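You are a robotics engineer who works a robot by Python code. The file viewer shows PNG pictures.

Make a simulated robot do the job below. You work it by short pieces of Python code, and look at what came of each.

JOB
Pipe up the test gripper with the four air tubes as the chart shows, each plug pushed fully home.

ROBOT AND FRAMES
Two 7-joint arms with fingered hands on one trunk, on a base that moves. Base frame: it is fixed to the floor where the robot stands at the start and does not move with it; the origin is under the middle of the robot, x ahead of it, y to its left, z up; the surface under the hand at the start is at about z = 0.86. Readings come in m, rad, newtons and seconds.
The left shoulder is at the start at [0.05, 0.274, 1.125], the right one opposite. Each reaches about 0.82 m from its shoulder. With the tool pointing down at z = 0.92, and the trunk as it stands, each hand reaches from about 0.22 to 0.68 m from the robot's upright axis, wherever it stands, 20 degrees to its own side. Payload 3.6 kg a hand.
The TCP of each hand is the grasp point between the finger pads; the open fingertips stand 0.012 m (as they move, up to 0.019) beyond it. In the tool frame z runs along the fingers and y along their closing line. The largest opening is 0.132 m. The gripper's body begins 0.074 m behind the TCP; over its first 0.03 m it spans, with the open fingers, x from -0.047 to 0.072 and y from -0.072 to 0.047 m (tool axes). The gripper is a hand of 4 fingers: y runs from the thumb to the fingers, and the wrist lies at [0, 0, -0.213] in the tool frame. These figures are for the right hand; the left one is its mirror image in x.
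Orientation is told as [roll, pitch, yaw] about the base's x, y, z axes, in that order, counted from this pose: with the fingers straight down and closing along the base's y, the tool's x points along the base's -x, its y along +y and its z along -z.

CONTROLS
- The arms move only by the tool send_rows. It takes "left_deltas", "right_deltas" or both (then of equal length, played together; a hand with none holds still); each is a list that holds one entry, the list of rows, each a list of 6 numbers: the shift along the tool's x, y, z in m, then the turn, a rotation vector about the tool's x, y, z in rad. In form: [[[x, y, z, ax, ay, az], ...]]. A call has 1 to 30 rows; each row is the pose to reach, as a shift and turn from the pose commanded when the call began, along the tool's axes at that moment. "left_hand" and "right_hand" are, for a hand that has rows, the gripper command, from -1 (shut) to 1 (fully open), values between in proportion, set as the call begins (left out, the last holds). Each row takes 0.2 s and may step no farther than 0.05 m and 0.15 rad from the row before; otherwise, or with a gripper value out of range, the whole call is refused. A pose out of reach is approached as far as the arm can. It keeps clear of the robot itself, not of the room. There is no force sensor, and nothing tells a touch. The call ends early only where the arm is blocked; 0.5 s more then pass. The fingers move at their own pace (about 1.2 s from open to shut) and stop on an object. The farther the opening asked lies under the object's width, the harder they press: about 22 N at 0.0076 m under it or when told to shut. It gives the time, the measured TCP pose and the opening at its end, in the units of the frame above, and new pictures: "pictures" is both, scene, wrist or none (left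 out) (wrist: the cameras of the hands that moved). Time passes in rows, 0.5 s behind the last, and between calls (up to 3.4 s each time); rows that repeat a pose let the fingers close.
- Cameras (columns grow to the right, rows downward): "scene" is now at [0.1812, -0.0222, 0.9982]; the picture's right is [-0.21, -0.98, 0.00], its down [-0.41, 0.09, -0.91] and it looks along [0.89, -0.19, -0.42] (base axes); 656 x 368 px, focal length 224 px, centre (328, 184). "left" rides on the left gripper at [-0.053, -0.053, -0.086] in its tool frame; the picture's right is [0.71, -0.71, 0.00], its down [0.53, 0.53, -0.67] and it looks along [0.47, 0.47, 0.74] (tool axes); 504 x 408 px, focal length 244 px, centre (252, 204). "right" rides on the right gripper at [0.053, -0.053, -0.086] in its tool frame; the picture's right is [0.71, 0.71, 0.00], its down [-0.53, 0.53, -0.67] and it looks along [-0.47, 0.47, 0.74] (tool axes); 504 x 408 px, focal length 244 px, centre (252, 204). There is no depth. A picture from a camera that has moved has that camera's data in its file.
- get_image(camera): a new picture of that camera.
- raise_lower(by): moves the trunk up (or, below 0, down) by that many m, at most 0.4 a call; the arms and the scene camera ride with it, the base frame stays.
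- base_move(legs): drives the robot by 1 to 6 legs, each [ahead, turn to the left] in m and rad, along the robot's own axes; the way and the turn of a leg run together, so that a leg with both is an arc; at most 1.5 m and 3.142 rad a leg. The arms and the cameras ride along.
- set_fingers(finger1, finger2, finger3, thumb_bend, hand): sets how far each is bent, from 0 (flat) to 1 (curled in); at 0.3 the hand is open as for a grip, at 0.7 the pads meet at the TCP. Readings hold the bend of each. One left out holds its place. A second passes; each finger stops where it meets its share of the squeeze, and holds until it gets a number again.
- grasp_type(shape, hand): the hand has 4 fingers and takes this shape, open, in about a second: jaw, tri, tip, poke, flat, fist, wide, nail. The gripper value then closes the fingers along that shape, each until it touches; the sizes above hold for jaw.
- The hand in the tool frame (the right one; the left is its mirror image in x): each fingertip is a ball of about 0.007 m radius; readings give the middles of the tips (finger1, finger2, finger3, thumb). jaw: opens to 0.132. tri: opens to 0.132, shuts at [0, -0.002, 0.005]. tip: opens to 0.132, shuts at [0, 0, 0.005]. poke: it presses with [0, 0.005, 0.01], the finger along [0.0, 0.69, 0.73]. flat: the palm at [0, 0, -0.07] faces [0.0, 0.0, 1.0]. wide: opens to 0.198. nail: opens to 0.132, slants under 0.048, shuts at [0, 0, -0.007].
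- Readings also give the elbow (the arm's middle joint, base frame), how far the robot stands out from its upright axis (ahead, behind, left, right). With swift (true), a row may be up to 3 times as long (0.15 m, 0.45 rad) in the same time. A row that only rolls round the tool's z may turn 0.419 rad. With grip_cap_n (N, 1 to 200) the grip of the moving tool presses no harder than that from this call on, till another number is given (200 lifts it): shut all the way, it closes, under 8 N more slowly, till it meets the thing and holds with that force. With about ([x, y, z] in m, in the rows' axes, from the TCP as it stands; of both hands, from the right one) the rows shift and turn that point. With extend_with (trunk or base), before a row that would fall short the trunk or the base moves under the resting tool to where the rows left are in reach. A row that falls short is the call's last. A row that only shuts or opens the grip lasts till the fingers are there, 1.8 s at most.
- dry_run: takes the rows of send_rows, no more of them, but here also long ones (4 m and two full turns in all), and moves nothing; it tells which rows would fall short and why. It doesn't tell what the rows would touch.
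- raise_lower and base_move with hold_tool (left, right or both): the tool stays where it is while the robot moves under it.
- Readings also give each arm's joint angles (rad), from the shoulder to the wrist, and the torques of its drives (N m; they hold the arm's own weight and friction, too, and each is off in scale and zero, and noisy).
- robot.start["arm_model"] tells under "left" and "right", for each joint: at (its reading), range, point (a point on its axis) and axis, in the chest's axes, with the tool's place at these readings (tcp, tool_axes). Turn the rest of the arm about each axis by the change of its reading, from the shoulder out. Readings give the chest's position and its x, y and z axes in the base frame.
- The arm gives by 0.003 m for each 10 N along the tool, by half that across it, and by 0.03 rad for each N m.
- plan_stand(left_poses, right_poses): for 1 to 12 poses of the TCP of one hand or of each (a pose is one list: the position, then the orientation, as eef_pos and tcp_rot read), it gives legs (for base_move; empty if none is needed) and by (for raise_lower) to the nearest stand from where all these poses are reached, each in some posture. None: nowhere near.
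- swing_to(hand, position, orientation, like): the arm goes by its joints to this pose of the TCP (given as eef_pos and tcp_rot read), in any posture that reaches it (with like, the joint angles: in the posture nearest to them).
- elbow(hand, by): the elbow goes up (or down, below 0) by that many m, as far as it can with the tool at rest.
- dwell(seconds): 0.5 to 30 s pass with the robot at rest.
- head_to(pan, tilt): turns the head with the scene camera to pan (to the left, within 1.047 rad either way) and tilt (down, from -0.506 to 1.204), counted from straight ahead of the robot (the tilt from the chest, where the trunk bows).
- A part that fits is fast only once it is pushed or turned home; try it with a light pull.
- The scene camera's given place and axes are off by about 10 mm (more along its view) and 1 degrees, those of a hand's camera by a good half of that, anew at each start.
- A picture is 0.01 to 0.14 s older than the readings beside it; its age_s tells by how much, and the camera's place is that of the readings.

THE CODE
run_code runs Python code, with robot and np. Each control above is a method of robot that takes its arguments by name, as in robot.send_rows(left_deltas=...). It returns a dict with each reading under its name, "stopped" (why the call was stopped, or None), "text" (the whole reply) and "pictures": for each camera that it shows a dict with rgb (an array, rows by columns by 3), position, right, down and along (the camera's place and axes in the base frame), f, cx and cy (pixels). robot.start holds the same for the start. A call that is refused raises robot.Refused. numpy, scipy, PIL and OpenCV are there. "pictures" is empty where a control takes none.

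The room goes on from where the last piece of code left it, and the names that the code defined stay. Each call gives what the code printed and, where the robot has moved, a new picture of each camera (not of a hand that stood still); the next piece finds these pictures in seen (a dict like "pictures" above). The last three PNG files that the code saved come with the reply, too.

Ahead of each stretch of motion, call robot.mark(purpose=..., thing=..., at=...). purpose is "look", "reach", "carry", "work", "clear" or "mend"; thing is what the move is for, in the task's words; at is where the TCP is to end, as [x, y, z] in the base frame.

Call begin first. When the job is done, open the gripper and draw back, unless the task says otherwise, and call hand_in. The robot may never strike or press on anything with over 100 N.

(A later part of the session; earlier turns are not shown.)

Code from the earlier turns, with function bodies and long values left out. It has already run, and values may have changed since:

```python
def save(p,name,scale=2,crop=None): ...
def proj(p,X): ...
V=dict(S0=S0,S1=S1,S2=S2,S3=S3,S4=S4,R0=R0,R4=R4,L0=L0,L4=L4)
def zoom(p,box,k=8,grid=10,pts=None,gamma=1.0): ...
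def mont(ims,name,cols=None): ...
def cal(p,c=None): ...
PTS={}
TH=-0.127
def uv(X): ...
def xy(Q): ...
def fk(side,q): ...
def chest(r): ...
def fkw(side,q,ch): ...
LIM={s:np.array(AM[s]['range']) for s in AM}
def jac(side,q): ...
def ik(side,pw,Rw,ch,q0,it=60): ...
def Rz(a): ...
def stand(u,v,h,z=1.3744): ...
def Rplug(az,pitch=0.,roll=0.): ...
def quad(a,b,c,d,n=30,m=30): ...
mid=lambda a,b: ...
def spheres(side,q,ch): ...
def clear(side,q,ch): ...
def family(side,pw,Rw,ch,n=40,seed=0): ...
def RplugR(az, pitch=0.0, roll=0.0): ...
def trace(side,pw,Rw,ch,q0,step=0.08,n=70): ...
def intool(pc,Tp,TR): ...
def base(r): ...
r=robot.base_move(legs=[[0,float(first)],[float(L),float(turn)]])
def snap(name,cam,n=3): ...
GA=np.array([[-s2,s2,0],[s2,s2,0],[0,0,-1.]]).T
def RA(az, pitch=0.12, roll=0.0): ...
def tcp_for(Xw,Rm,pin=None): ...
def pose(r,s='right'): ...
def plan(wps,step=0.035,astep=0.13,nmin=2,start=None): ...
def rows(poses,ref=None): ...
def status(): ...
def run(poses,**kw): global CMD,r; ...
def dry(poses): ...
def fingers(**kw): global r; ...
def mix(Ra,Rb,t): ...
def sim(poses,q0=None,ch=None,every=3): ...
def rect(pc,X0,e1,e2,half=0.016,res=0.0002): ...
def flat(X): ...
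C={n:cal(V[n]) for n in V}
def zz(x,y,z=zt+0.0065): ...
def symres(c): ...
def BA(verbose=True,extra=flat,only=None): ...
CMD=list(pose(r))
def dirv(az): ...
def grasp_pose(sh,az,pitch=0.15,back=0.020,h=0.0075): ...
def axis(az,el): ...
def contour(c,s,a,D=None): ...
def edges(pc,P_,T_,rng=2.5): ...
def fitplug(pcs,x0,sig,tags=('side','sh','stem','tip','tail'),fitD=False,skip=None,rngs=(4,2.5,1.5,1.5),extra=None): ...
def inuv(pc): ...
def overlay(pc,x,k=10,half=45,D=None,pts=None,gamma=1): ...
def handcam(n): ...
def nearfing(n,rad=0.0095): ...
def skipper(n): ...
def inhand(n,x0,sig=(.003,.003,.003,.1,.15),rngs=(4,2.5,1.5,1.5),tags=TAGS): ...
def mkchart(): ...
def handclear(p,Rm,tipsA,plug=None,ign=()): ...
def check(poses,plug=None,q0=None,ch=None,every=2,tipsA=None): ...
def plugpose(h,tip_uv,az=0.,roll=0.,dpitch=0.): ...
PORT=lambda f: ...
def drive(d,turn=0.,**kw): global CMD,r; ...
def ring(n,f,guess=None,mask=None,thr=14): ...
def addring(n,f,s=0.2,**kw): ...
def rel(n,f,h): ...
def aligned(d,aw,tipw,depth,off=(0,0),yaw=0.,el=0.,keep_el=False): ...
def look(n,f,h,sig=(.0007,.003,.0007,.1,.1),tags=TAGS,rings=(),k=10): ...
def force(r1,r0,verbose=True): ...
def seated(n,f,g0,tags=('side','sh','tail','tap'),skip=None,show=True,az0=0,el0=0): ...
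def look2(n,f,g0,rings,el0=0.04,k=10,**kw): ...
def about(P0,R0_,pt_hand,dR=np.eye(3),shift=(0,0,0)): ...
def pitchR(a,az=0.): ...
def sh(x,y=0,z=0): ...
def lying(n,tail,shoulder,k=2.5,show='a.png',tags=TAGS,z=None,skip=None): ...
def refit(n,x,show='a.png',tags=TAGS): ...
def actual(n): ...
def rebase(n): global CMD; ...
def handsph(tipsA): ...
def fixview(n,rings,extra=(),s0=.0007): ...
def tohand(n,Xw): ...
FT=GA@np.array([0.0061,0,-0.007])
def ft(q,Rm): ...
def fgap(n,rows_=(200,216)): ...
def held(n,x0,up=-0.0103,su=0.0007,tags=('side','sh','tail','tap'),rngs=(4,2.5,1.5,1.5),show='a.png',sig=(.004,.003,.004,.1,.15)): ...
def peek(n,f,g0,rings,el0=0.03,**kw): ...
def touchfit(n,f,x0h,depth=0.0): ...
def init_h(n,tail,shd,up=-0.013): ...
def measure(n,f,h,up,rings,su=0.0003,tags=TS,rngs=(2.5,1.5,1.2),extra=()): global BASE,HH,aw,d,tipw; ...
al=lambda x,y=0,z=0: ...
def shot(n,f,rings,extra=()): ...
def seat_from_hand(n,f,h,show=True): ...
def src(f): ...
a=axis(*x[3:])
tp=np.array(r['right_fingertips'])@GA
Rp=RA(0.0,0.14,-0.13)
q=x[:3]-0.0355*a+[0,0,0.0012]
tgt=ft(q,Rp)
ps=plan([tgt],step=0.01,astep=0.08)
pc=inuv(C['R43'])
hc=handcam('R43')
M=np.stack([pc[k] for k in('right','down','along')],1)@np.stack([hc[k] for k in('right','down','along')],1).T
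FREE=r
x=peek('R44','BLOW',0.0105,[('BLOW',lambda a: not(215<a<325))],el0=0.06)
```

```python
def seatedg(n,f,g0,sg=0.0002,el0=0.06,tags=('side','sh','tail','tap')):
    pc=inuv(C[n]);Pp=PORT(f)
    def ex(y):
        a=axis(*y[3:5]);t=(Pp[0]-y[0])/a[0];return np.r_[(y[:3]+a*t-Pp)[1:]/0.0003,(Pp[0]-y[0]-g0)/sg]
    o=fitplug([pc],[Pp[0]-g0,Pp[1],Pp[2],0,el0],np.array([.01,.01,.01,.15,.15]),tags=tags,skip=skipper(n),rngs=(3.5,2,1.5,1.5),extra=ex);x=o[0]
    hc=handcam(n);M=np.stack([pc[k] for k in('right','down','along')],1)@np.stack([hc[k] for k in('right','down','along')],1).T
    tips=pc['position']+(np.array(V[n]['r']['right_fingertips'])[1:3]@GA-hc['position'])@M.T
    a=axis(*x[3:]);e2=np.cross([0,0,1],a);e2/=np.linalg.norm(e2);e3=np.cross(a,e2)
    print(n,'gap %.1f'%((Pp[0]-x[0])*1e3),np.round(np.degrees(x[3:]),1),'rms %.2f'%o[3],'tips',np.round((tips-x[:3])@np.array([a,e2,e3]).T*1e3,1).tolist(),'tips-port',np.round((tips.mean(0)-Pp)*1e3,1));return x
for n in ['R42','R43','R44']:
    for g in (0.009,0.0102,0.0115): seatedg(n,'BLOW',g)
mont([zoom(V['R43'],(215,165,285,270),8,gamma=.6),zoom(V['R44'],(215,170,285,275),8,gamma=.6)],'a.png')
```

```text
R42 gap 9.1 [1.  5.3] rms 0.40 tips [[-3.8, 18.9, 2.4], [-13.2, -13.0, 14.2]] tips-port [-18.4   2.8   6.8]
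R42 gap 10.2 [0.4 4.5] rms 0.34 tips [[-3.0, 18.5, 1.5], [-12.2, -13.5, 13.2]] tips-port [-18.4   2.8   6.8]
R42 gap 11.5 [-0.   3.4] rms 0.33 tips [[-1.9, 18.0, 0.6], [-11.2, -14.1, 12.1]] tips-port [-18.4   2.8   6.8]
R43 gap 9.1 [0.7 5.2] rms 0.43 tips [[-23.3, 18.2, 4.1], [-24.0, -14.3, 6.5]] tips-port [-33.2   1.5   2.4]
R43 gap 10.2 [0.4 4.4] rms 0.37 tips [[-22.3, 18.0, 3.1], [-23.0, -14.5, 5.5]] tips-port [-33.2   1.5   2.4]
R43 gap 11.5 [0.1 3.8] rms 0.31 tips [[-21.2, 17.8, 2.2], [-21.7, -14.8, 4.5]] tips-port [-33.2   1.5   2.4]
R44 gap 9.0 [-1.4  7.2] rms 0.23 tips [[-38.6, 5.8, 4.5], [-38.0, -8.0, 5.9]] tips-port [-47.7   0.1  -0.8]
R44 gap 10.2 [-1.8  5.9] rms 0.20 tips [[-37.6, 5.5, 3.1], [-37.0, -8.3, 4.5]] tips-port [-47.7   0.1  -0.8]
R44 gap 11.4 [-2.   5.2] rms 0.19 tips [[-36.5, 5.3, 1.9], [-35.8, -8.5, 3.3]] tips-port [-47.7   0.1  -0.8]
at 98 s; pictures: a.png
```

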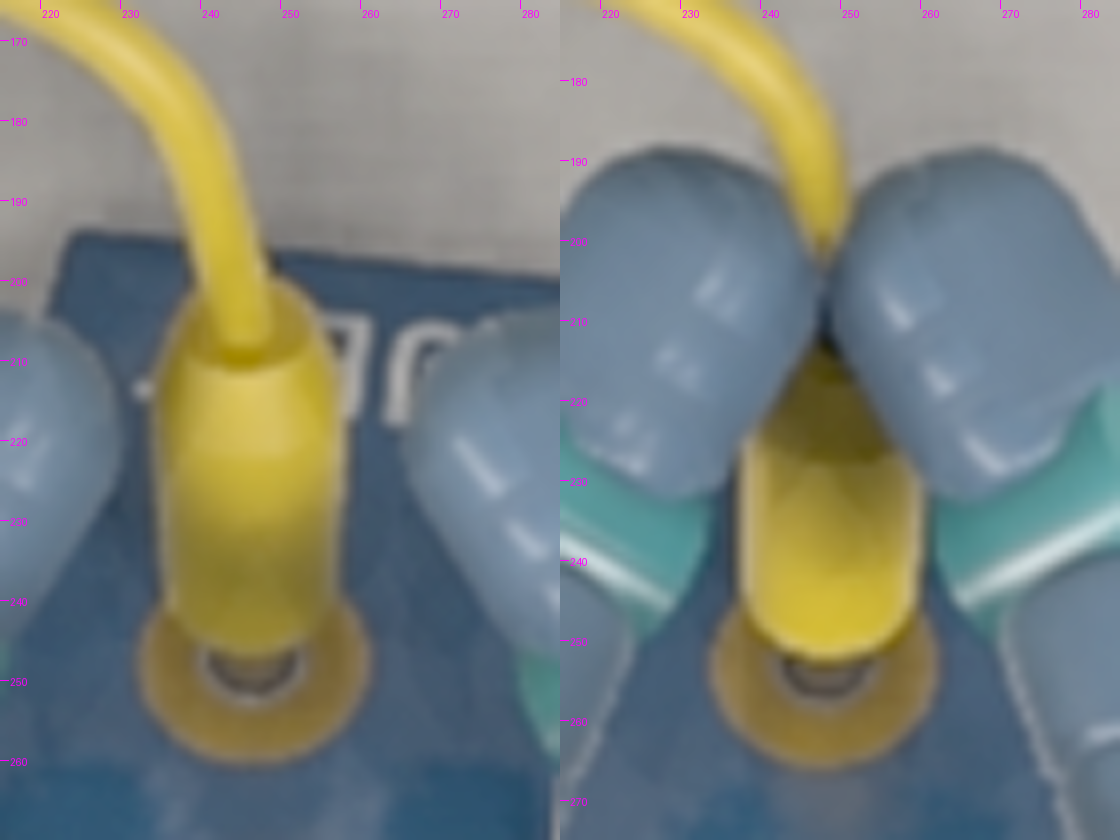

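```python
B0=[CMD[0].copy(),CMD[1].copy()];FREE=r
run([sh(0.002,-0.0002,0.0012),sh(0.0045,-0.0004,0.0022),sh(0.007,-0.0006,0.003),sh(0.0095,-0.0008,0.0033)])
force(r,FREE)
RBL=('BLOW',lambda a: not(200<a<340) and not (50<a<130))
x=peek('R45','BLOW',0.006,[('BLOW',lambda a: not(215<a<325))],el0=0.02)
```

```text
t 99.1 stopped None tcp [0.69   0.1442 0.9124] err mm [-2.8  0.4 -0. ] rot [0.0003 0.0049 0.0003]
  q [ 0.389  1.7   -1.611  1.899  1.016 -0.56   1.436] elbow [0.6927 0.0797 1.3954] chest z 1.3766 chart/wall clr [ 0.228 23.     0.143]
  tau [4.2, 15.38, 2.75, -2.86, -0.57, -0.78, 0.07] bend [0.07, 0.68, 0.68, 0.24]
force by the hand (u,v,z) N [ 6.9  0.7 -0.7] resid [ 0.08  0.63 -0.13 -0.29  0.03  0.03  0.  ]
R45 BLOW px [250.8  244.15] R 9.00 mad 0.05 n 47 off mm [ 0.   -0.83  0.13]
view shift [ 0.78 -0.02  0.01  0.    0.25 -0.04]
R45 BLOW gap mm 7.5 yaw,el [2.3 0.4] sd [0.7 0.1 0.3 1.3 0.8] rms 0.12 fingertips on plug (axial,lat,up) [[-35.0, 6.9, 3.1], [-37.1, -4.2, 5.1]]
at 99 s; pictures: scene, right, a.png
```

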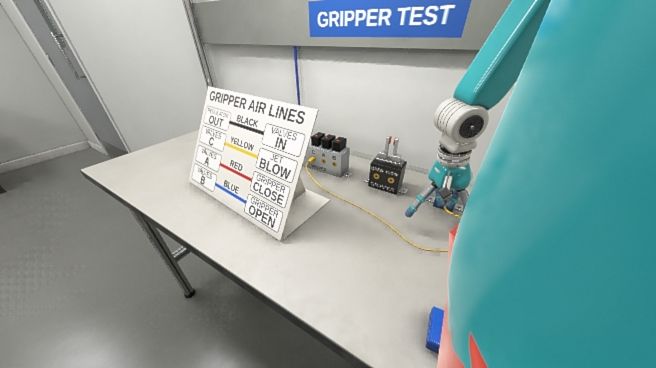

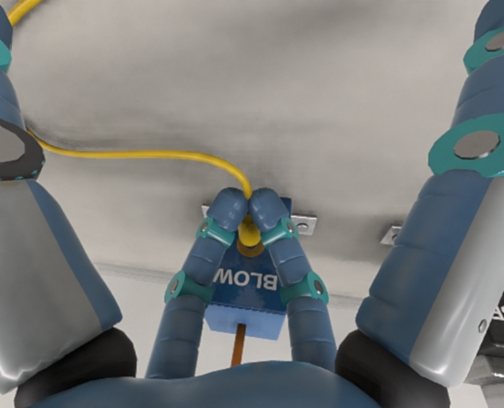

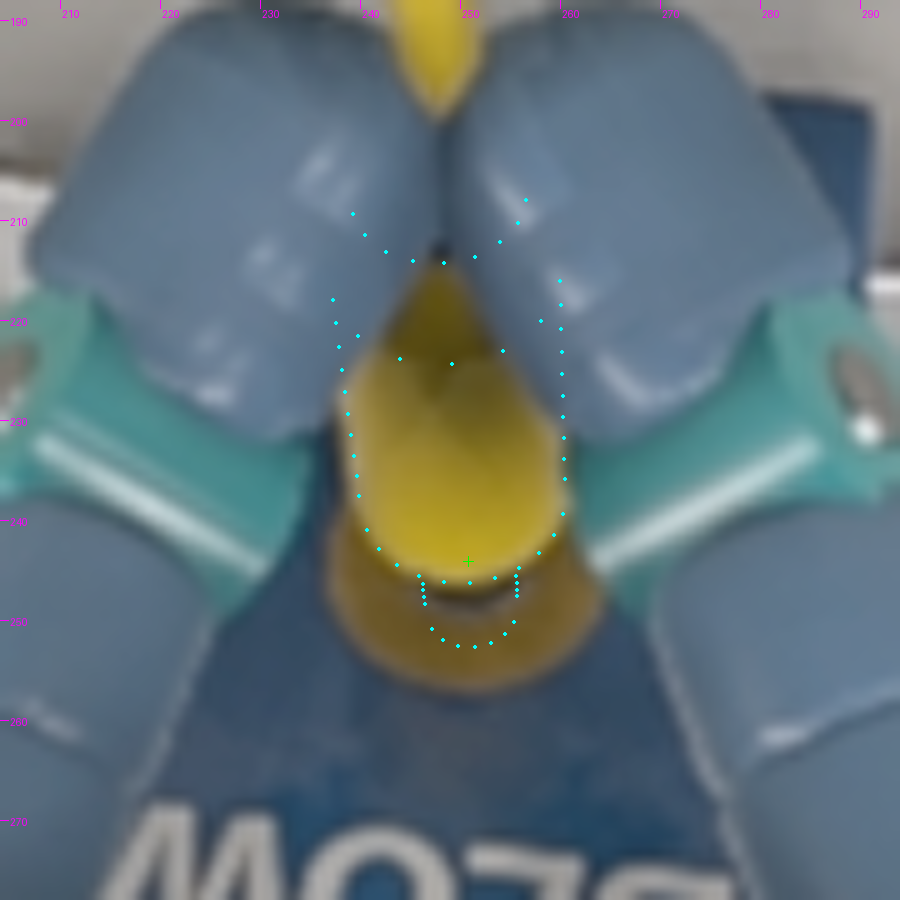

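```python
run([sh(0.0125,-0.0008,0.0032),sh(0.0155,-0.0008,0.0031),sh(0.0185,-0.0008,0.003),sh(0.021,-0.0008,0.0029)])
force(r,FREE)
x=peek('R46','BLOW',0.003,[('BLOW',lambda a: not(200<a<340))],el0=0.0)
```

```text
t 100.4 stopped None tcp [0.6992 0.1456 0.9123] err mm [-5.1  1.8  0.3] rot [0.0009 0.0098 0.0017]
  q [ 0.391  1.698 -1.616  1.862  1.068 -0.532  1.374] elbow [0.6927 0.0797 1.3954] chest z 1.3767 chart/wall clr [ 0.229 23.     0.142]
  tau [3.21, 18.46, 1.74, -6.31, -1.1, -1.47, 0.03] bend [0.07, 0.69, 0.69, 0.24]
force by the hand (u,v,z) N [14.1  0.2 -4.1] resid [-0.13  1.4  -0.37 -0.41  0.06  0.06 -0.04]
R46 BLOW px [249.77 238.91] R 8.89 mad 0.04 n 37 off mm [-0.   -0.96  0.29]
view shift [ 0.94 -0.12  0.03  0.04  0.28 -0.04]
R46 BLOW gap mm 0.7 yaw,el [0.3 1.7] sd [0.6 0.2 0.3 2.9 1.2] rms 0.13 fingertips on plug (axial,lat,up) [[-34.3, 4.8, 1.3], [-35.3, -5.4, 4.5]]
at 100 s; pictures: scene, right, a.png
```

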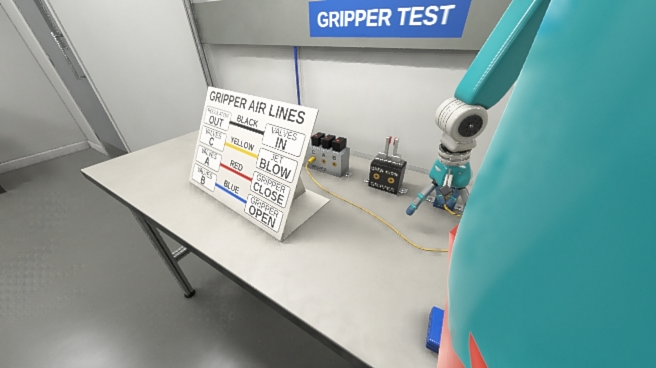

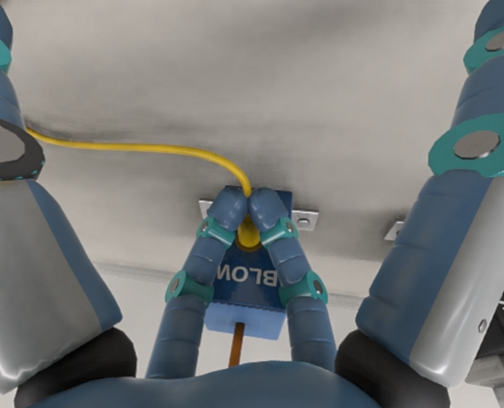

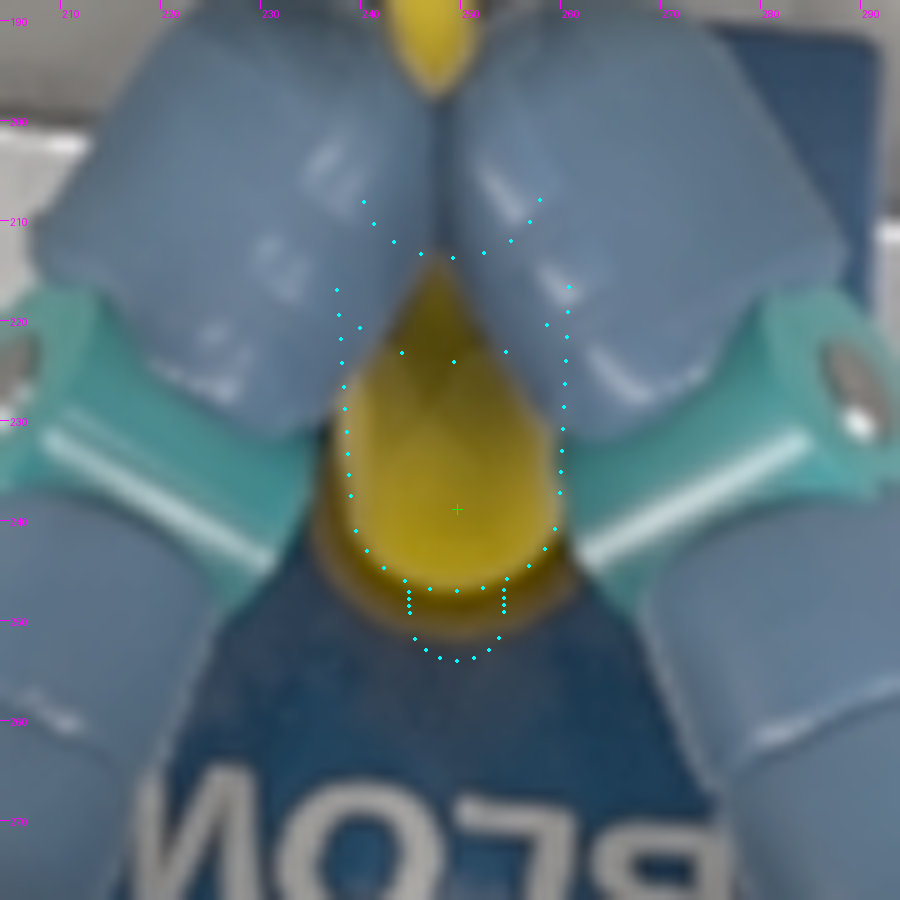

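```python
run([sh(0.024,-0.0012,0.003),sh(0.0265,-0.0016,0.0032)])
force(r,FREE)
x=peek('R47','BLOW',0.0005,[('BLOW',lambda a: not(200<a<340))],el0=0.0)
```

```text
t 101.4 stopped None tcp [0.6998 0.1449 0.9124] err mm [-10.    1.9   0.1] rot [0.003  0.0133 0.0035]
  q [ 0.393  1.7   -1.618  1.854  1.093 -0.524  1.347] elbow [0.6927 0.0797 1.3954] chest z 1.3767 chart/wall clr [ 0.228 23.     0.14 ]
  tau [3.16, 20.79, 1.52, -8.49, -1.58, -2.12, 0.12] bend [0.07, 0.69, 0.69, 0.24]
force by the hand (u,v,z) N [19.  -0.2 -2.9] resid [-0.05  1.01 -0.37 -0.19  0.02  0.05  0.03]
R47 BLOW px [248.83 237.09] R 8.62 mad 0.06 n 38 off mm [-0.    0.24  1.17]
view shift [-0.07 -0.93  0.11  0.28 -0.02  0.01]
R47 BLOW gap mm -0.3 yaw,el [-0.8  0.2] sd [0.6 0.2 0.3 2.7 1. ] rms 0.11 fingertips on plug (axial,lat,up) [[-34.2, 4.7, 0.9], [-35.1, -5.5, 4.1]]
at 101 s; pictures: scene, a.png
```

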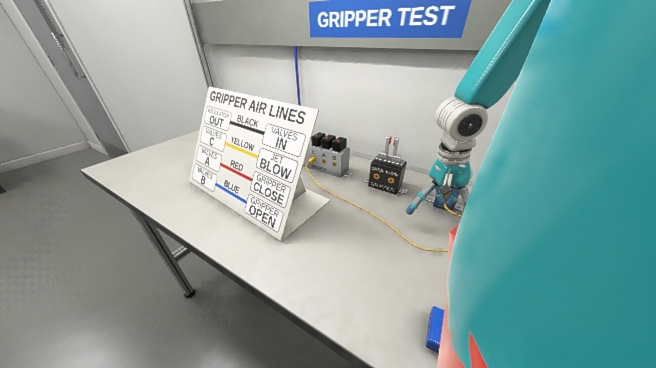

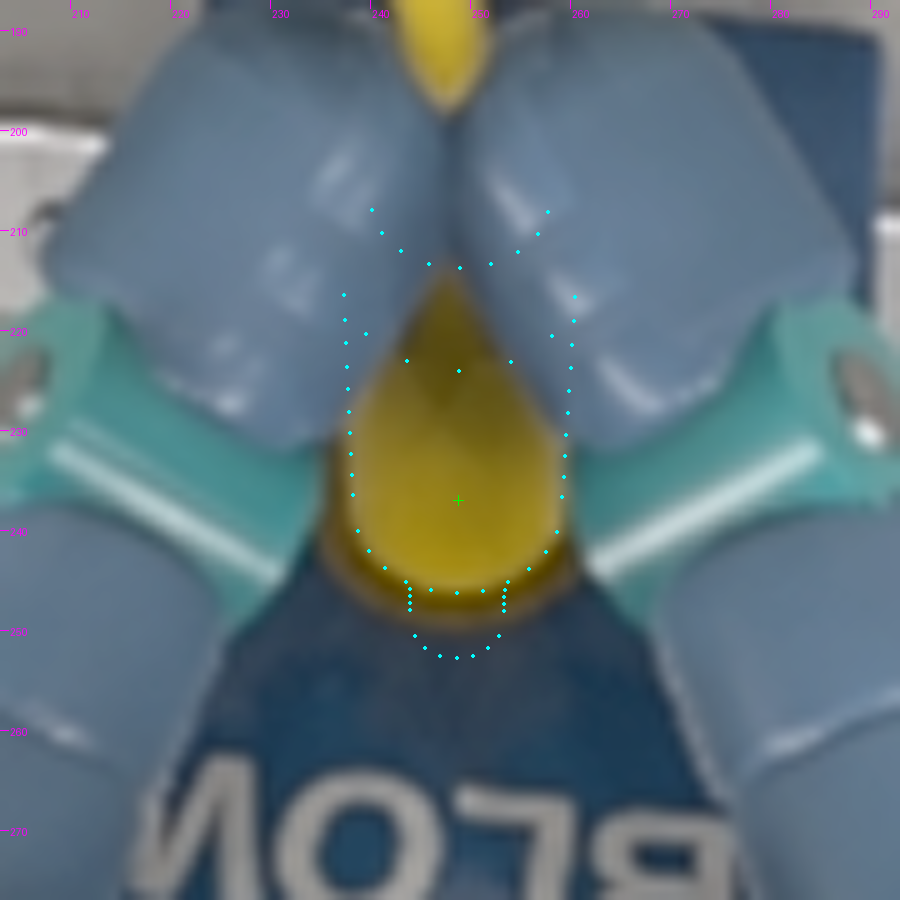

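```python
run([sh(0.019,-0.001,0.003),sh(0.013,0,0.003),sh(0.008,0.0003,0.003)])
force(r,FREE)
x=peek('R48','BLOW',0.0005,[('BLOW',lambda a: not(200<a<340))],el0=0.0)
```

```text
t 102.5 stopped None tcp [0.6948 0.1451 0.9128] err mm [3.5 0.2 0.7] rot [-0.0025 -0.0022 -0.0012]
  q [ 0.384  1.698 -1.602  1.892  1.018 -0.565  1.433] elbow [0.6927 0.0797 1.3954] chest z 1.377 chart/wall clr [ 0.226 23.     0.141]
  tau [3.41, 10.62, 2.85, 1.46, 0.15, 0.2, 0.06] bend [0.07, 0.67, 0.67, 0.24]
force by the hand (u,v,z) N [-0.8  0.3 -1.9] resid [-0.42 -0.13  0.08  0.24 -0.03 -0.01 -0.01]
R48 BLOW px [249.24 240.74] R 8.98 mad 0.07 n 44 off mm [ 0.   -0.97 -0.94]
view shift [ 0.78  0.84 -0.1  -0.26  0.24 -0.04]
R48 BLOW gap mm -1.1 yaw,el [0.4 1.2] sd [0.6 0.2 0.3 1.4 0.7] rms 0.11 fingertips on plug (axial,lat,up) [[-38.1, 6.8, 2.0], [-38.8, -6.6, 4.3]]
at 103 s; pictures: scene, right, a.png
```

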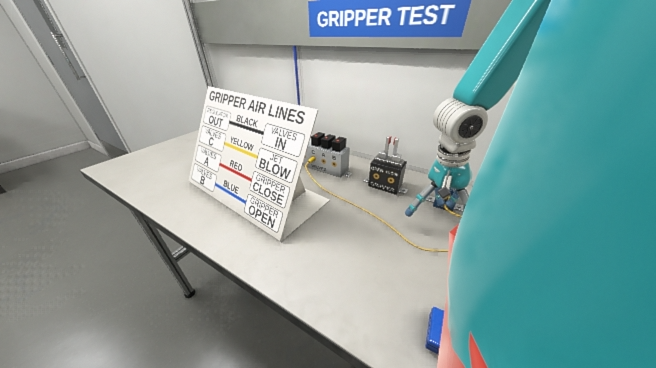

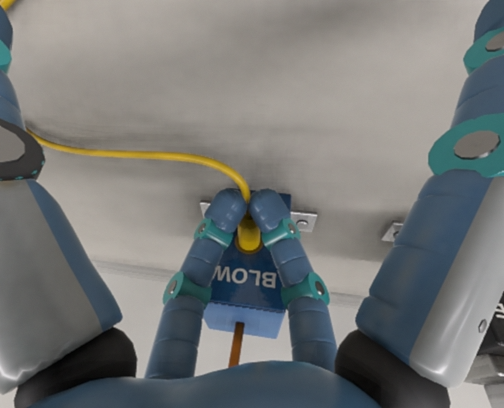

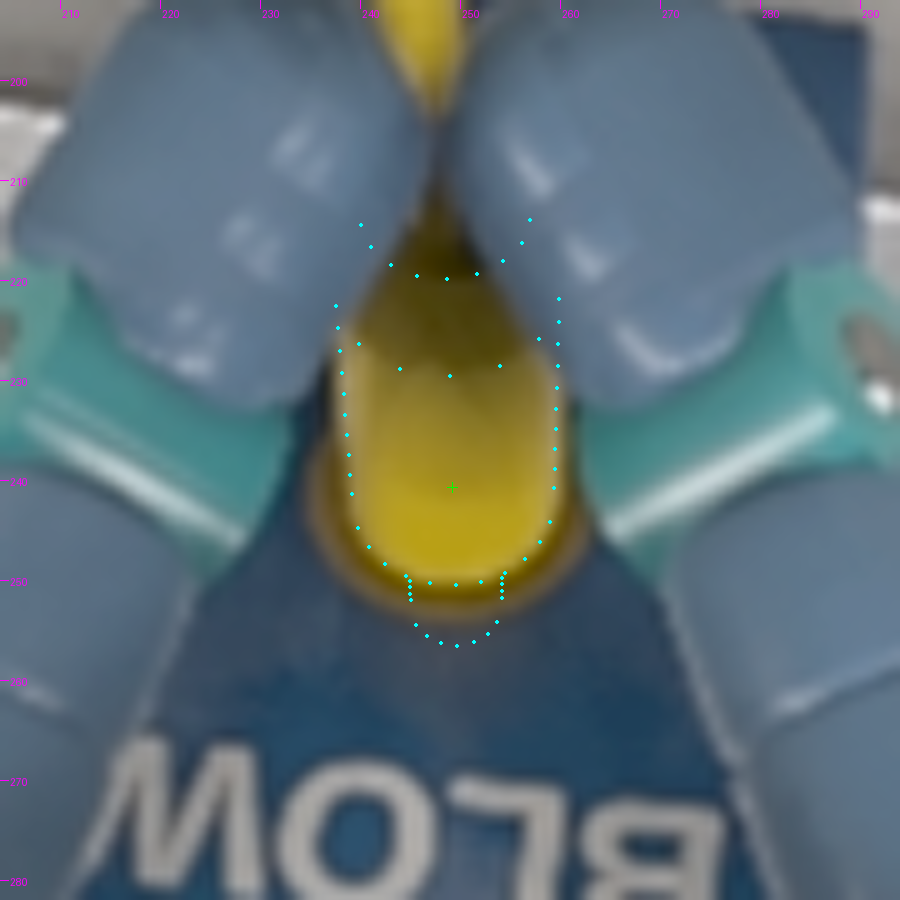

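```python
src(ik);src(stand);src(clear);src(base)
am=robot.start['arm_model']['right']
print([j['range'] for j in am['joints']] if 'joints' in am else am)
print(base(r))
print([k for k in V])
```

```text
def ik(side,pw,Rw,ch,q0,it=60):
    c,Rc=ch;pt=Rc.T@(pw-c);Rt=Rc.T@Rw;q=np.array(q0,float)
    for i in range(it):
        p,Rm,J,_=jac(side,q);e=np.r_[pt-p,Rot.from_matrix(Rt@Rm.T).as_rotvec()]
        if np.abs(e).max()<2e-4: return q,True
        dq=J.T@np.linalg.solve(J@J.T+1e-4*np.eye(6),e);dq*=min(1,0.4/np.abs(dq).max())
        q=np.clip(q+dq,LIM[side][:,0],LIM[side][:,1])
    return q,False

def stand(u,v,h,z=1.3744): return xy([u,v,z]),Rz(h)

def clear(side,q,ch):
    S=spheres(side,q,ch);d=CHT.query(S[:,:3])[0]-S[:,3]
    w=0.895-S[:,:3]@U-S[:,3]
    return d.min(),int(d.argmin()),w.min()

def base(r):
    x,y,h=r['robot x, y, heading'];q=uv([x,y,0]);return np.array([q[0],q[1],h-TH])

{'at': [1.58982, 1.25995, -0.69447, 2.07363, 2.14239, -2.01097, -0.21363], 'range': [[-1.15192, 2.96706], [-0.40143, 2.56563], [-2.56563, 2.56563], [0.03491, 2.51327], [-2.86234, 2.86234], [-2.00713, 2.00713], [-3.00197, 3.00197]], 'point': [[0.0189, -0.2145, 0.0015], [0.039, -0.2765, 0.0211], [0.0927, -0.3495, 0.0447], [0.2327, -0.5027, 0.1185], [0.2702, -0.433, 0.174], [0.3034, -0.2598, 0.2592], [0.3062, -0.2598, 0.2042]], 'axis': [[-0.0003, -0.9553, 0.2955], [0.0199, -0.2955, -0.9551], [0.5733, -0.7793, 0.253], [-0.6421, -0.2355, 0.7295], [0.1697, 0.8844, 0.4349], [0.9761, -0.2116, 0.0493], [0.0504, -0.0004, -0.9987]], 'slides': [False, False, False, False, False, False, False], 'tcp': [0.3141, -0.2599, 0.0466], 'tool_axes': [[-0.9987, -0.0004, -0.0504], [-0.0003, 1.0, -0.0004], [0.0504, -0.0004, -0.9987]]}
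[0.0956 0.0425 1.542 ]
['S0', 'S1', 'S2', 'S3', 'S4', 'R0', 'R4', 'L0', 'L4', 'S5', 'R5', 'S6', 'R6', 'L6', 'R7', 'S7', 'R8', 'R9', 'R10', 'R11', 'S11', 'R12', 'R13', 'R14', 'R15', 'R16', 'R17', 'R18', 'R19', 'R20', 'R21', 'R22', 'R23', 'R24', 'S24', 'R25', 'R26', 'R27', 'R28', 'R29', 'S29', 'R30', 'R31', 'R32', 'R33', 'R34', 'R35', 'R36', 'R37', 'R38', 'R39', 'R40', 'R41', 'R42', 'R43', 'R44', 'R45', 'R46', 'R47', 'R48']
at 103 s; pictures: none, as the robot has not moved
```

```python
def simpath(wps,q0,ch,start,show=1,tipsA_=None,plug=None):
    ps=plan(wps,start=start);q=np.array(q0);worst=(9,)
    tA=np.array(r['right_fingertips'])@GA if tipsA_ is None else tipsA_
    okall=True;cm=9;hm=(999,);lim=9
    for i,(p,Rm) in enumerate(ps):
        q,ok=ik('right',p,Rm,ch,q);okall&=ok
        c=clear('right',q,ch);cm=min(cm,c[0]);h=handclear(p,Rm,tA,plug,ign=('table',))[0];hm=min(hm,h);lim=min(lim,np.minimum(q-LIM['right'][:,0],LIM['right'][:,1]-q).min())
    if show: print('ok',okall,'n',len(ps),'q',np.round(q,2),'elbow',np.round(uv(fkw('right',q,ch)[2][3]),2),'arm %.0f'%(cm*1e3),'lim %.2f'%lim,hm)
    return q,ps
TOPEN=np.array([[-.068,.0674,.0087],[.021,.020,-.007],[.021,-.020,-.007],[-.0675,-.0674,.0087]])
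q0=np.array(r['right_joint angles'])
for bv in (0.45,0.55,0.62,0.70,0.78):
    ch=stand(0.105,bv,TH+1.542,1.377)
    st=(xy([0.69,bv+0.10,1.2]),RA(0,0.1))
    q,ok=ik('right',*st,ch,q0)
    print('base v',bv,ok,np.round(q,2))
    for az,shd in((-150,[0.7435,0.8245]),(-138,[0.713,0.850])):
        g=grasp_pose(shd,np.radians(az),0.14)
        simpath([(g[0]+[0,0,.25],RA(np.radians(az/2),.1)),(g[0]+[0,0,.1],g[1]),g],q,ch,st,tipsA_=TOPEN)
```

```text
base v 0.45 False [ 0.7   2.57 -1.46  2.32  1.92 -0.8   0.57]
ok False n 26 q [ 0.66  0.96 -1.12  0.44  1.84 -1.16  2.8 ] elbow [0.61 0.64 1.24] arm 50 lim 0.03 (20.7, 'reg', 'k1')
ok False n 25 q [ 0.72  0.93 -1.21  0.5   1.83 -1.15  2.72] elbow [0.6  0.65 1.25] arm 37 lim 0.03 (23.2, 'chart', 'f3')
base v 0.55 False [ 0.7   2.57 -1.46  2.32  1.92 -0.8   0.57]
ok True n 26 q [ 0.47  1.15 -1.15  0.71  1.94 -1.01  2.81] elbow [0.66 0.68 1.26] arm 78 lim 0.01 (20.7, 'reg', 'k1')
ok True n 24 q [ 0.5   1.11 -1.08  0.79  1.76 -1.05  2.78] elbow [0.65 0.69 1.25] arm 63 lim 0.02 (26.3, 'chart', 'f3')
base v 0.62 False [ 0.7   2.57 -1.46  2.32  1.92 -0.8   0.57]
ok False n 26 q [ 0.37  1.35 -1.31  1.02  2.1  -0.8   2.83] elbow [0.68 0.7  1.3 ] arm 107 lim 0.00 (20.7, 'reg', 'k1')
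ok False n 24 q [ 0.39  1.32 -1.21  1.11  1.86 -0.85  2.85] elbow [0.68 0.71 1.29] arm 80 lim 0.00 (26.8, 'chart', 'f3')
base v 0.7 False [ 0.7   2.57 -1.46  2.32  1.92 -0.8   0.57]
ok False n 26 q [ 0.32  1.49 -1.52  1.22  2.32 -0.59  2.68] elbow [0.7  0.75 1.33] arm 113 lim 0.00 (20.7, 'reg', 'k1')
ok False n 24 q [ 0.34  1.48 -1.42  1.33  2.   -0.62  2.81] elbow [0.69 0.76 1.33] arm 82 lim 0.00 (31.1, 'chart', 'f3')
base v 0.78 False [ 0.7   2.57 -1.46  2.32  1.92 -0.8   0.57]
ok False n 26 q [ 0.32  1.56 -1.77  1.32  2.72 -0.42  2.3 ] elbow [0.7  0.82 1.35] arm 113 lim 0.00 (20.7, 'reg', 'k1')
ok False n 24 q [ 0.32  1.57 -1.65  1.46  2.21 -0.4   2.62] elbow [0.7  0.82 1.36] arm 82 lim 0.00 (38.0, 'chart', 'f3')
at 103 s; pictures: none, as the robot has not moved
```

```python
ch0=chest(r);q0=np.array(r['right_joint angles'])
p0=uv(CMD[0])
w1=(xy(p0+[-0.012,0,0.035]),RA(0,0.14,-0.08))
w2=(xy([0.69,0.20,1.05]),RA(np.radians(-25),0.08,0))
w3=(xy([0.725,0.305,1.12]),RA(np.radians(-60),0.05,0))
q1,ps=simpath([w1,w2,w3],q0,ch0,tuple(CMD),tipsA_=TOPEN)
check(ps,tipsA=TOPEN)
# drive sweep
for dv in np.arange(0,0.56,0.08):
    b=base(r);ch=stand(b[0]+dv*np.cos(b[2]),b[1]+dv*np.sin(b[2]),TH+b[2],1.377)
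    o=fkw('right',q1,ch);print(round(dv,2),np.round(uv(o[0]),3),np.round(clear('right',q1,ch),3),handclear(o[0],o[1],TOPEN)[:2])
for dv in (0.48,0.53,0.58):
    b=base(r);ch=stand(b[0]+dv*np.cos(b[2]),b[1]+dv*np.sin(b[2]),TH+b[2],1.377)
    o=fkw('right',q1,ch)
    for az,shd in((-150,[0.7435,0.8245]),(-138,[0.713,0.850])):
        g=grasp_pose(shd,np.radians(az),0.14)
        simpath([(g[0]+[0,0,.08],g[1]),g],q1,ch,(o[0],o[1]),tipsA_=TOPEN)
```

```text
ok True n 11 q [ 0.72  1.94 -1.25  1.77  1.83 -1.06  1.8 ] elbow [0.68 0.07 1.48] arm 118 lim 0.39 (24.3, 'jet', 'f1')
0  [ 0.38  1.75 -1.59  1.98  0.95 -0.57  1.51] [0.69 0.07 1.41] arm 229(23) [(24.3, 'jet', 'f1'), (28.8, 'noz', 'palm')]
2  [ 0.43  1.93 -1.55  2.11  1.13 -0.56  1.51] [0.68 0.05 1.46] arm 228(29) [(35.3, 'noz', 'f2'), (46.0, 'jet', 'f1')]
4  [ 0.52  2.05 -1.47  2.11  1.47 -0.64  1.46] [0.67 0.04 1.5 ] arm 179(31) [(47.0, 'noz', 'f2'), (67.3, 'stalk', 'f2')]
6  [ 0.6   2.06 -1.39  2.04  1.67 -0.78  1.54] [0.67 0.04 1.5 ] arm 139(31) [(82.1, 'jaws', 'f1'), (83.2, 'noz', 'f2')]
8  [ 0.68  2.01 -1.31  1.91  1.79 -0.95  1.68] [0.67 0.05 1.49] arm 118(31) [(81.3, 'jaws', 'f1'), (122.6, 'chart', 'cam')]
10  [ 0.72  1.94 -1.25  1.77  1.83 -1.06  1.8 ] [0.68 0.07 1.48] arm 121(31) [(86.9, 'jaws', 'f1'), (102.1, 'chart', 'f3')]
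0.0 [0.722 0.308 1.12 ] [ 0.118 31.     0.128] [(87.6, 'jaws', 'f1'), (98.0, 'chart', 'f3')]
0.08 [0.724 0.388 1.12 ] [ 0.108 31.     0.126] [(44.9, 'chart', 'f3'), (99.1, 'jaws', 'f1')]
0.16 [0.727 0.468 1.12 ] [ 0.104 31.     0.124] [(38.8, 'chart', 'f3'), (123.6, 'rail', 'palm')]
0.24 [0.729 0.548 1.12 ] [ 0.1   31.     0.122] [(33.4, 'chart', 'f3'), (111.7, 'knob', 'f0')]
0.32 [0.731 0.628 1.12 ] [ 0.097 31.     0.119] [(28.1, 'chart', 'f3'), (88.2, 'knob', 'f0')]
0.4 [0.734 0.708 1.12 ] [ 0.093 31.     0.117] [(22.8, 'chart', 'f3'), (77.8, 'knob', 'f1')]
0.48 [0.736 0.788 1.12 ] [ 0.092 31.     0.115] [(17.4, 'chart', 'f3'), (77.8, 'knob', 'f2')]
0.56 [0.738 0.868 1.12 ] [ 0.104 30.     0.112] [(47.1, 'chart', 'f3'), (112.1, 'rail', 'palm')]
ok True n 17 q [ 0.6   1.07 -1.31  0.55  2.06 -1.03  2.75] elbow [0.64 0.68 1.25] arm 67 lim 0.05 (20.7, 'reg', 'k1')
ok True n 15 q [ 0.65  1.04 -1.29  0.63  1.92 -1.04  2.71] elbow [0.63 0.7  1.25] arm 57 lim 0.10 (18.3, 'chart', 'f3')
ok True n 17 q [ 0.51  1.25 -1.38  0.88  2.11 -0.88  2.83] elbow [0.68 0.69 1.28] arm 101 lim 0.04 (20.7, 'reg', 'k1')
ok True n 15 q [ 0.56  1.22 -1.35  0.96  1.94 -0.9   2.82] elbow [0.67 0.7  1.28] arm 75 lim 0.06 (30.9, 'chart', 'f3')
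ok True n 17 q [ 0.44  1.38 -1.45  1.07  2.17 -0.74  2.83] elbow [0.69 0.71 1.31] arm 106 lim 0.07 (20.7, 'reg', 'k1')
ok True n 15 q [ 0.49  1.35 -1.41  1.16  1.96 -0.77  2.86] elbow [0.69 0.72 1.31] arm 82 lim 0.05 (51.0, 'reg', 'k1')
at 103 s; pictures: none, as the robot has not moved
```

```python
w1=(xy(p0+[-0.012,0,0.035]),RA(0,0.14,-0.08))
w2=(xy([0.69,0.195,1.06]),RA(np.radians(-35),0.08,0))
w3=(xy([0.735,0.295,1.155]),RA(np.radians(-90),0.0,0))
q1,ps=simpath([w1,w2,w3],q0,ch0,tuple(CMD),tipsA_=TOPEN)
check(ps,tipsA=TOPEN)
for dv in np.arange(0,0.6,0.096):
    b=base(r);ch=stand(b[0]+dv*np.cos(b[2]),b[1]+dv*np.sin(b[2]),TH+b[2],1.377)
    o=fkw('right',q1,ch);print(round(dv,2),np.round(uv(o[0]),3),np.round(clear('right',q1,ch),3),handclear(o[0],o[1],TOPEN)[:2])
for az,shd in((-150,[0.7435,0.8245]),(-138,[0.713,0.850])):
    g=grasp_pose(shd,np.radians(az),0.14)
    simpath([(g[0]+[0,0,.08],g[1]),g],q1,ch,(o[0],o[1]),tipsA_=TOPEN)
d_=dry(ps)
```

```text
ok True n 15 q [ 0.71  2.04 -1.23  1.78  1.95 -1.06  2.21] elbow [0.67 0.05 1.5 ] arm 143 lim 0.38 (24.5, 'jet', 'f1')
0  [ 0.38  1.76 -1.59  1.98  0.95 -0.57  1.51] [0.69 0.07 1.41] arm 229(23) [(24.5, 'jet', 'f1'), (29.1, 'noz', 'palm')]
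2  [ 0.42  1.92 -1.56  2.11  1.1  -0.56  1.55] [0.68 0.06 1.46] arm 232(29) [(35.5, 'noz', 'f1'), (42.6, 'jet', 'f1')]
4  [ 0.49  2.03 -1.5   2.13  1.38 -0.61  1.55] [0.67 0.04 1.49] arm 194(31) [(42.7, 'noz', 'f2'), (58.9, 'stalk', 'f1')]
6  [ 0.55  2.1  -1.45  2.11  1.6  -0.69  1.61] [0.67 0.03 1.51] arm 161(31) [(64.6, 'noz', 'f2'), (83.8, 'stalk', 'f1')]
8  [ 0.61  2.12 -1.39  2.06  1.75 -0.79  1.73] [0.66 0.03 1.52] arm 144(31) [(89.1, 'jaws', 'f0'), (94.4, 'noz', 'f2')]
10  [ 0.66  2.12 -1.33  1.97  1.85 -0.9   1.89] [0.66 0.03 1.51] arm 146(31) [(104.3, 'jaws', 'f0'), (126.2, 'noz', 'f2')]
12  [ 0.69  2.08 -1.27  1.87  1.92 -0.99  2.07] [0.67 0.04 1.51] arm 164(31) [(112.4, 'chart', 'f3'), (117.5, 'jaws', 'f1')]
14  [ 0.71  2.04 -1.23  1.78  1.95 -1.06  2.21] [0.67 0.05 1.5 ] arm 183(31) [(95.9, 'rail', 'f0'), (106.7, 'chart', 'f3')]
0.0 [0.732 0.298 1.155] [ 0.18  31.     0.116] [(98.6, 'rail', 'f0'), (102.8, 'chart', 'f3')]
0.1 [0.735 0.394 1.155] [ 0.157 30.     0.113] [(83.3, 'chart', 'f3'), (96.0, 'rail', 'f0')]
0.19 [0.738 0.49  1.155] [ 0.151 30.     0.11 ] [(77.5, 'chart', 'f3'), (93.4, 'rail', 'f0')]
0.29 [0.74  0.586 1.155] [ 0.146 30.     0.108] [(71.9, 'chart', 'f3'), (90.9, 'rail', 'f0')]
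0.38 [0.743 0.682 1.155] [ 0.141 30.     0.105] [(66.3, 'chart', 'f3'), (88.3, 'rail', 'f0')]
0.48 [0.746 0.778 1.155] [ 0.137 30.     0.102] [(61.3, 'chart', 'f3'), (85.8, 'rail', 'f0')]
0.58 [0.749 0.874 1.155] [ 0.137 30.     0.099] [(83.3, 'rail', 'f0'), (101.0, 'chart', 'f2')]
ok True n 12 q [ 0.44  1.37 -1.43  1.06  2.15 -0.76  2.84] elbow [0.69 0.71 1.31] arm 108 lim 0.06 (20.7, 'reg', 'k1')
ok True n 10 q [ 0.48  1.34 -1.39  1.15  1.94 -0.79  2.86] elbow [0.69 0.72 1.3 ] arm 82 lim 0.05 (51.0, 'reg', 'k1')
every row is in reach
right fingertips at the last pose, as now bent (base frame): [[0.844, 0.258, 1.164], [0.775, 0.192, 1.148], [0.76, 0.194, 1.148], [0.71, 0.275, 1.164]]
at 103 s; pictures: scene
```

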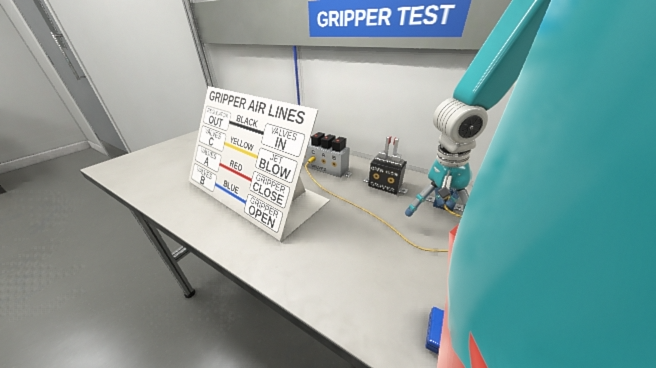

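```python
robot.mark(purpose='clear',thing='yellow tube',at=w3[0].tolist())
fingers(finger2=0.58,finger3=0.58)
run(ps)
snap('R49','right',3);C['R49']=cal(V['R49']);save(V['R49'],'a.png',2)
snap('S49','scene',3);save(V['S49'],'b.png',2)
```

```text
None [0.07, 0.58, 0.57, 0.24] tips(n,l,up) mm [[-68.0, 67.4, 8.7], [19.7, 18.7, -5.2], [20.0, -20.3, -4.7], [-67.5, -67.4, 8.7]]
t 107.1 stopped None tcp [0.7361 0.297  1.153 ] err mm [ 1.1  2.  -2. ] rot [-0.0057  0.0028 -0.0008]
  q [ 0.66   2.042 -1.178  1.77   1.96  -1.061  2.201] elbow [0.6678 0.0463 1.5033] chest z 1.377 chart/wall clr [ 0.184 31.     0.112]
  tau [5.47, 11.21, 5.51, -2.14, 0.14, -0.04, 0.04] bend [0.07, 0.57, 0.57, 0.24]
at 107 s; pictures: scene, right, a.png, b.png
```

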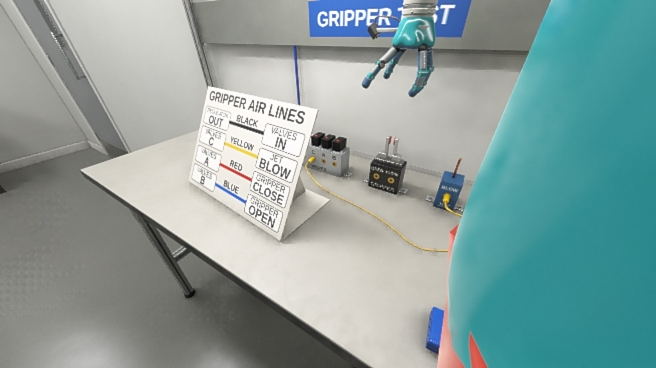

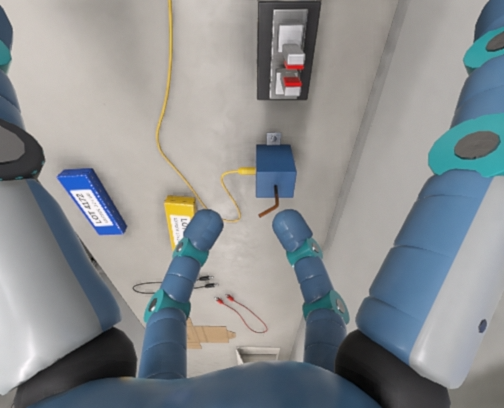

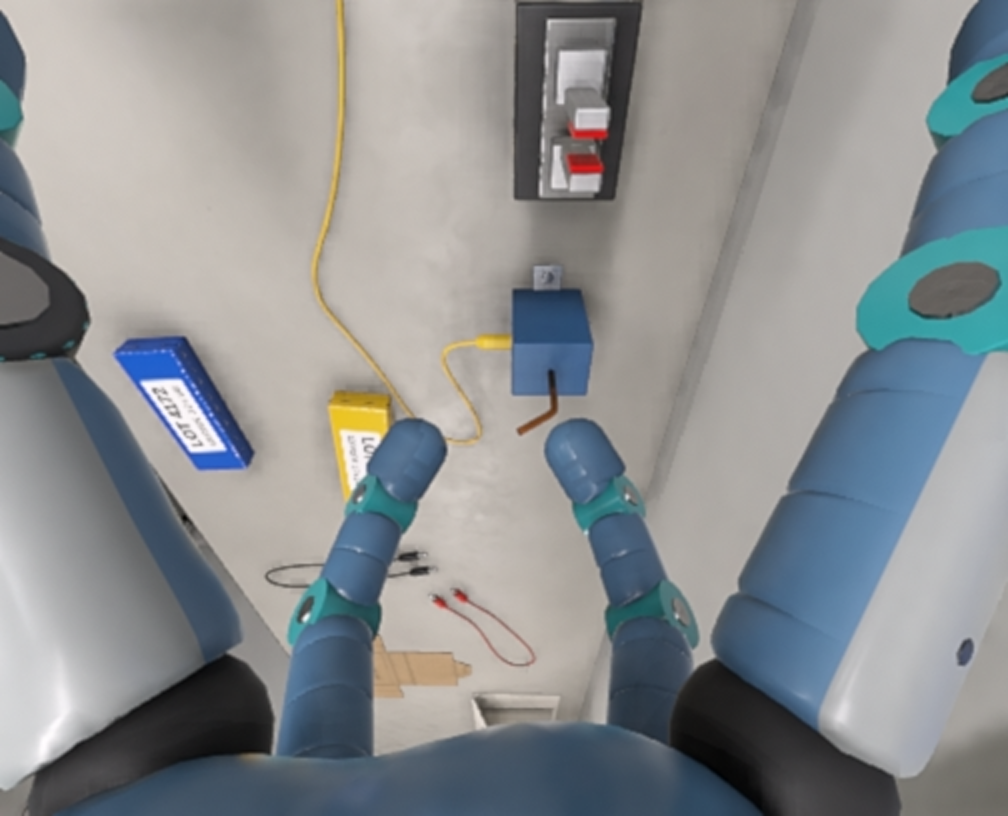

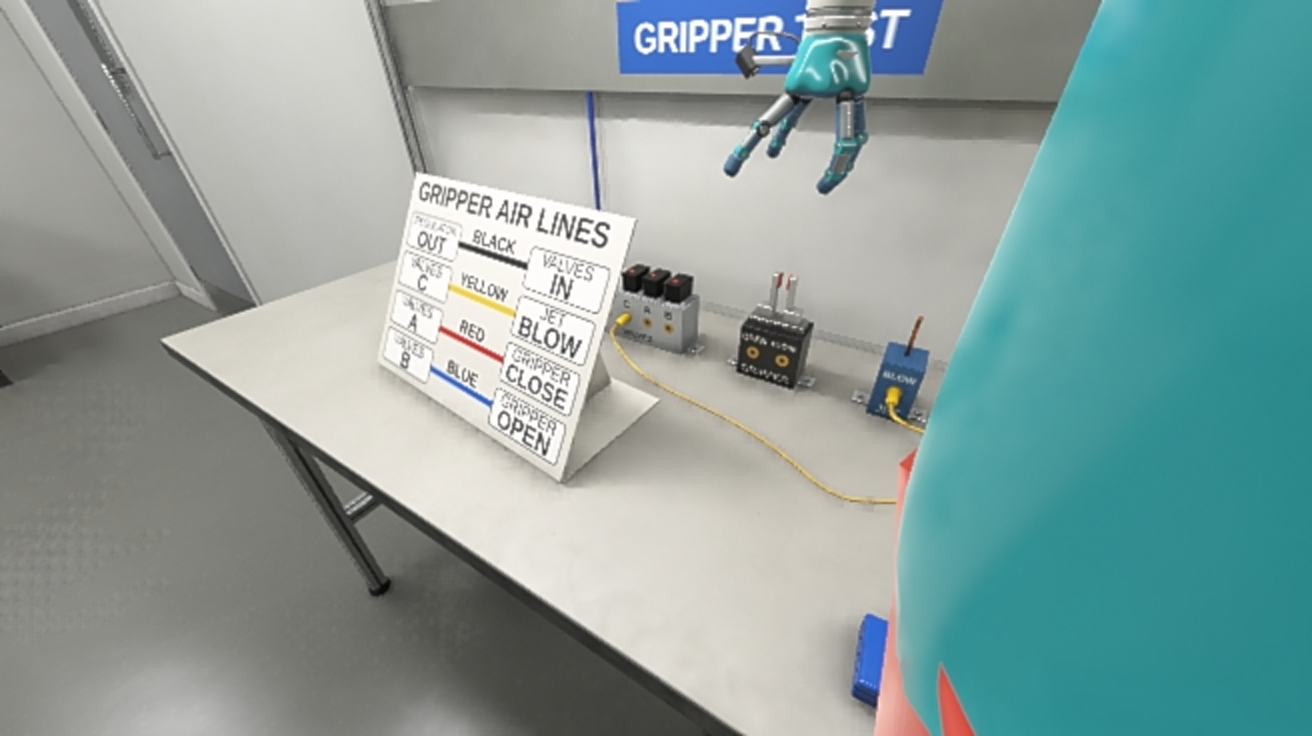

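```python
zoom(V['R49'],(225,155,275,190),16,gamma=.8).save('c.png')
b=base(r);dv=0.572
robot.mark(purpose='reach',thing='blue tube',at=(CMD[0]+xy([dv*np.cos(b[2]),dv*np.sin(b[2]),0])).tolist())
drive(dv)
snap('R50','right',5);C['R50']=cal(V['R50']);save(V['R50'],'a.png',2.5)
snap('S50','scene',3);C['S50']=cal(V['S50']);save(V['S50'],'b.png',2)
```

```text
base [0.1082 0.6132 1.552 ]
t 110.9 stopped None tcp [0.746  0.8732 1.1539] err mm [0. 0. 0.] rot [0. 0. 0.]
  q [ 0.658  2.046 -1.182  1.773  1.962 -1.054  2.196] elbow [0.6822 0.6216 1.5019] chest z 1.3783 chart/wall clr [ 0.137 30.     0.102]
  tau [4.88, 11.56, 5.36, -2.02, 0.02, 0.05, 0.02] bend [0.07, 0.57, 0.57, 0.24]
at 111 s; pictures: scene, right, left, c.png, a.png, b.png
```

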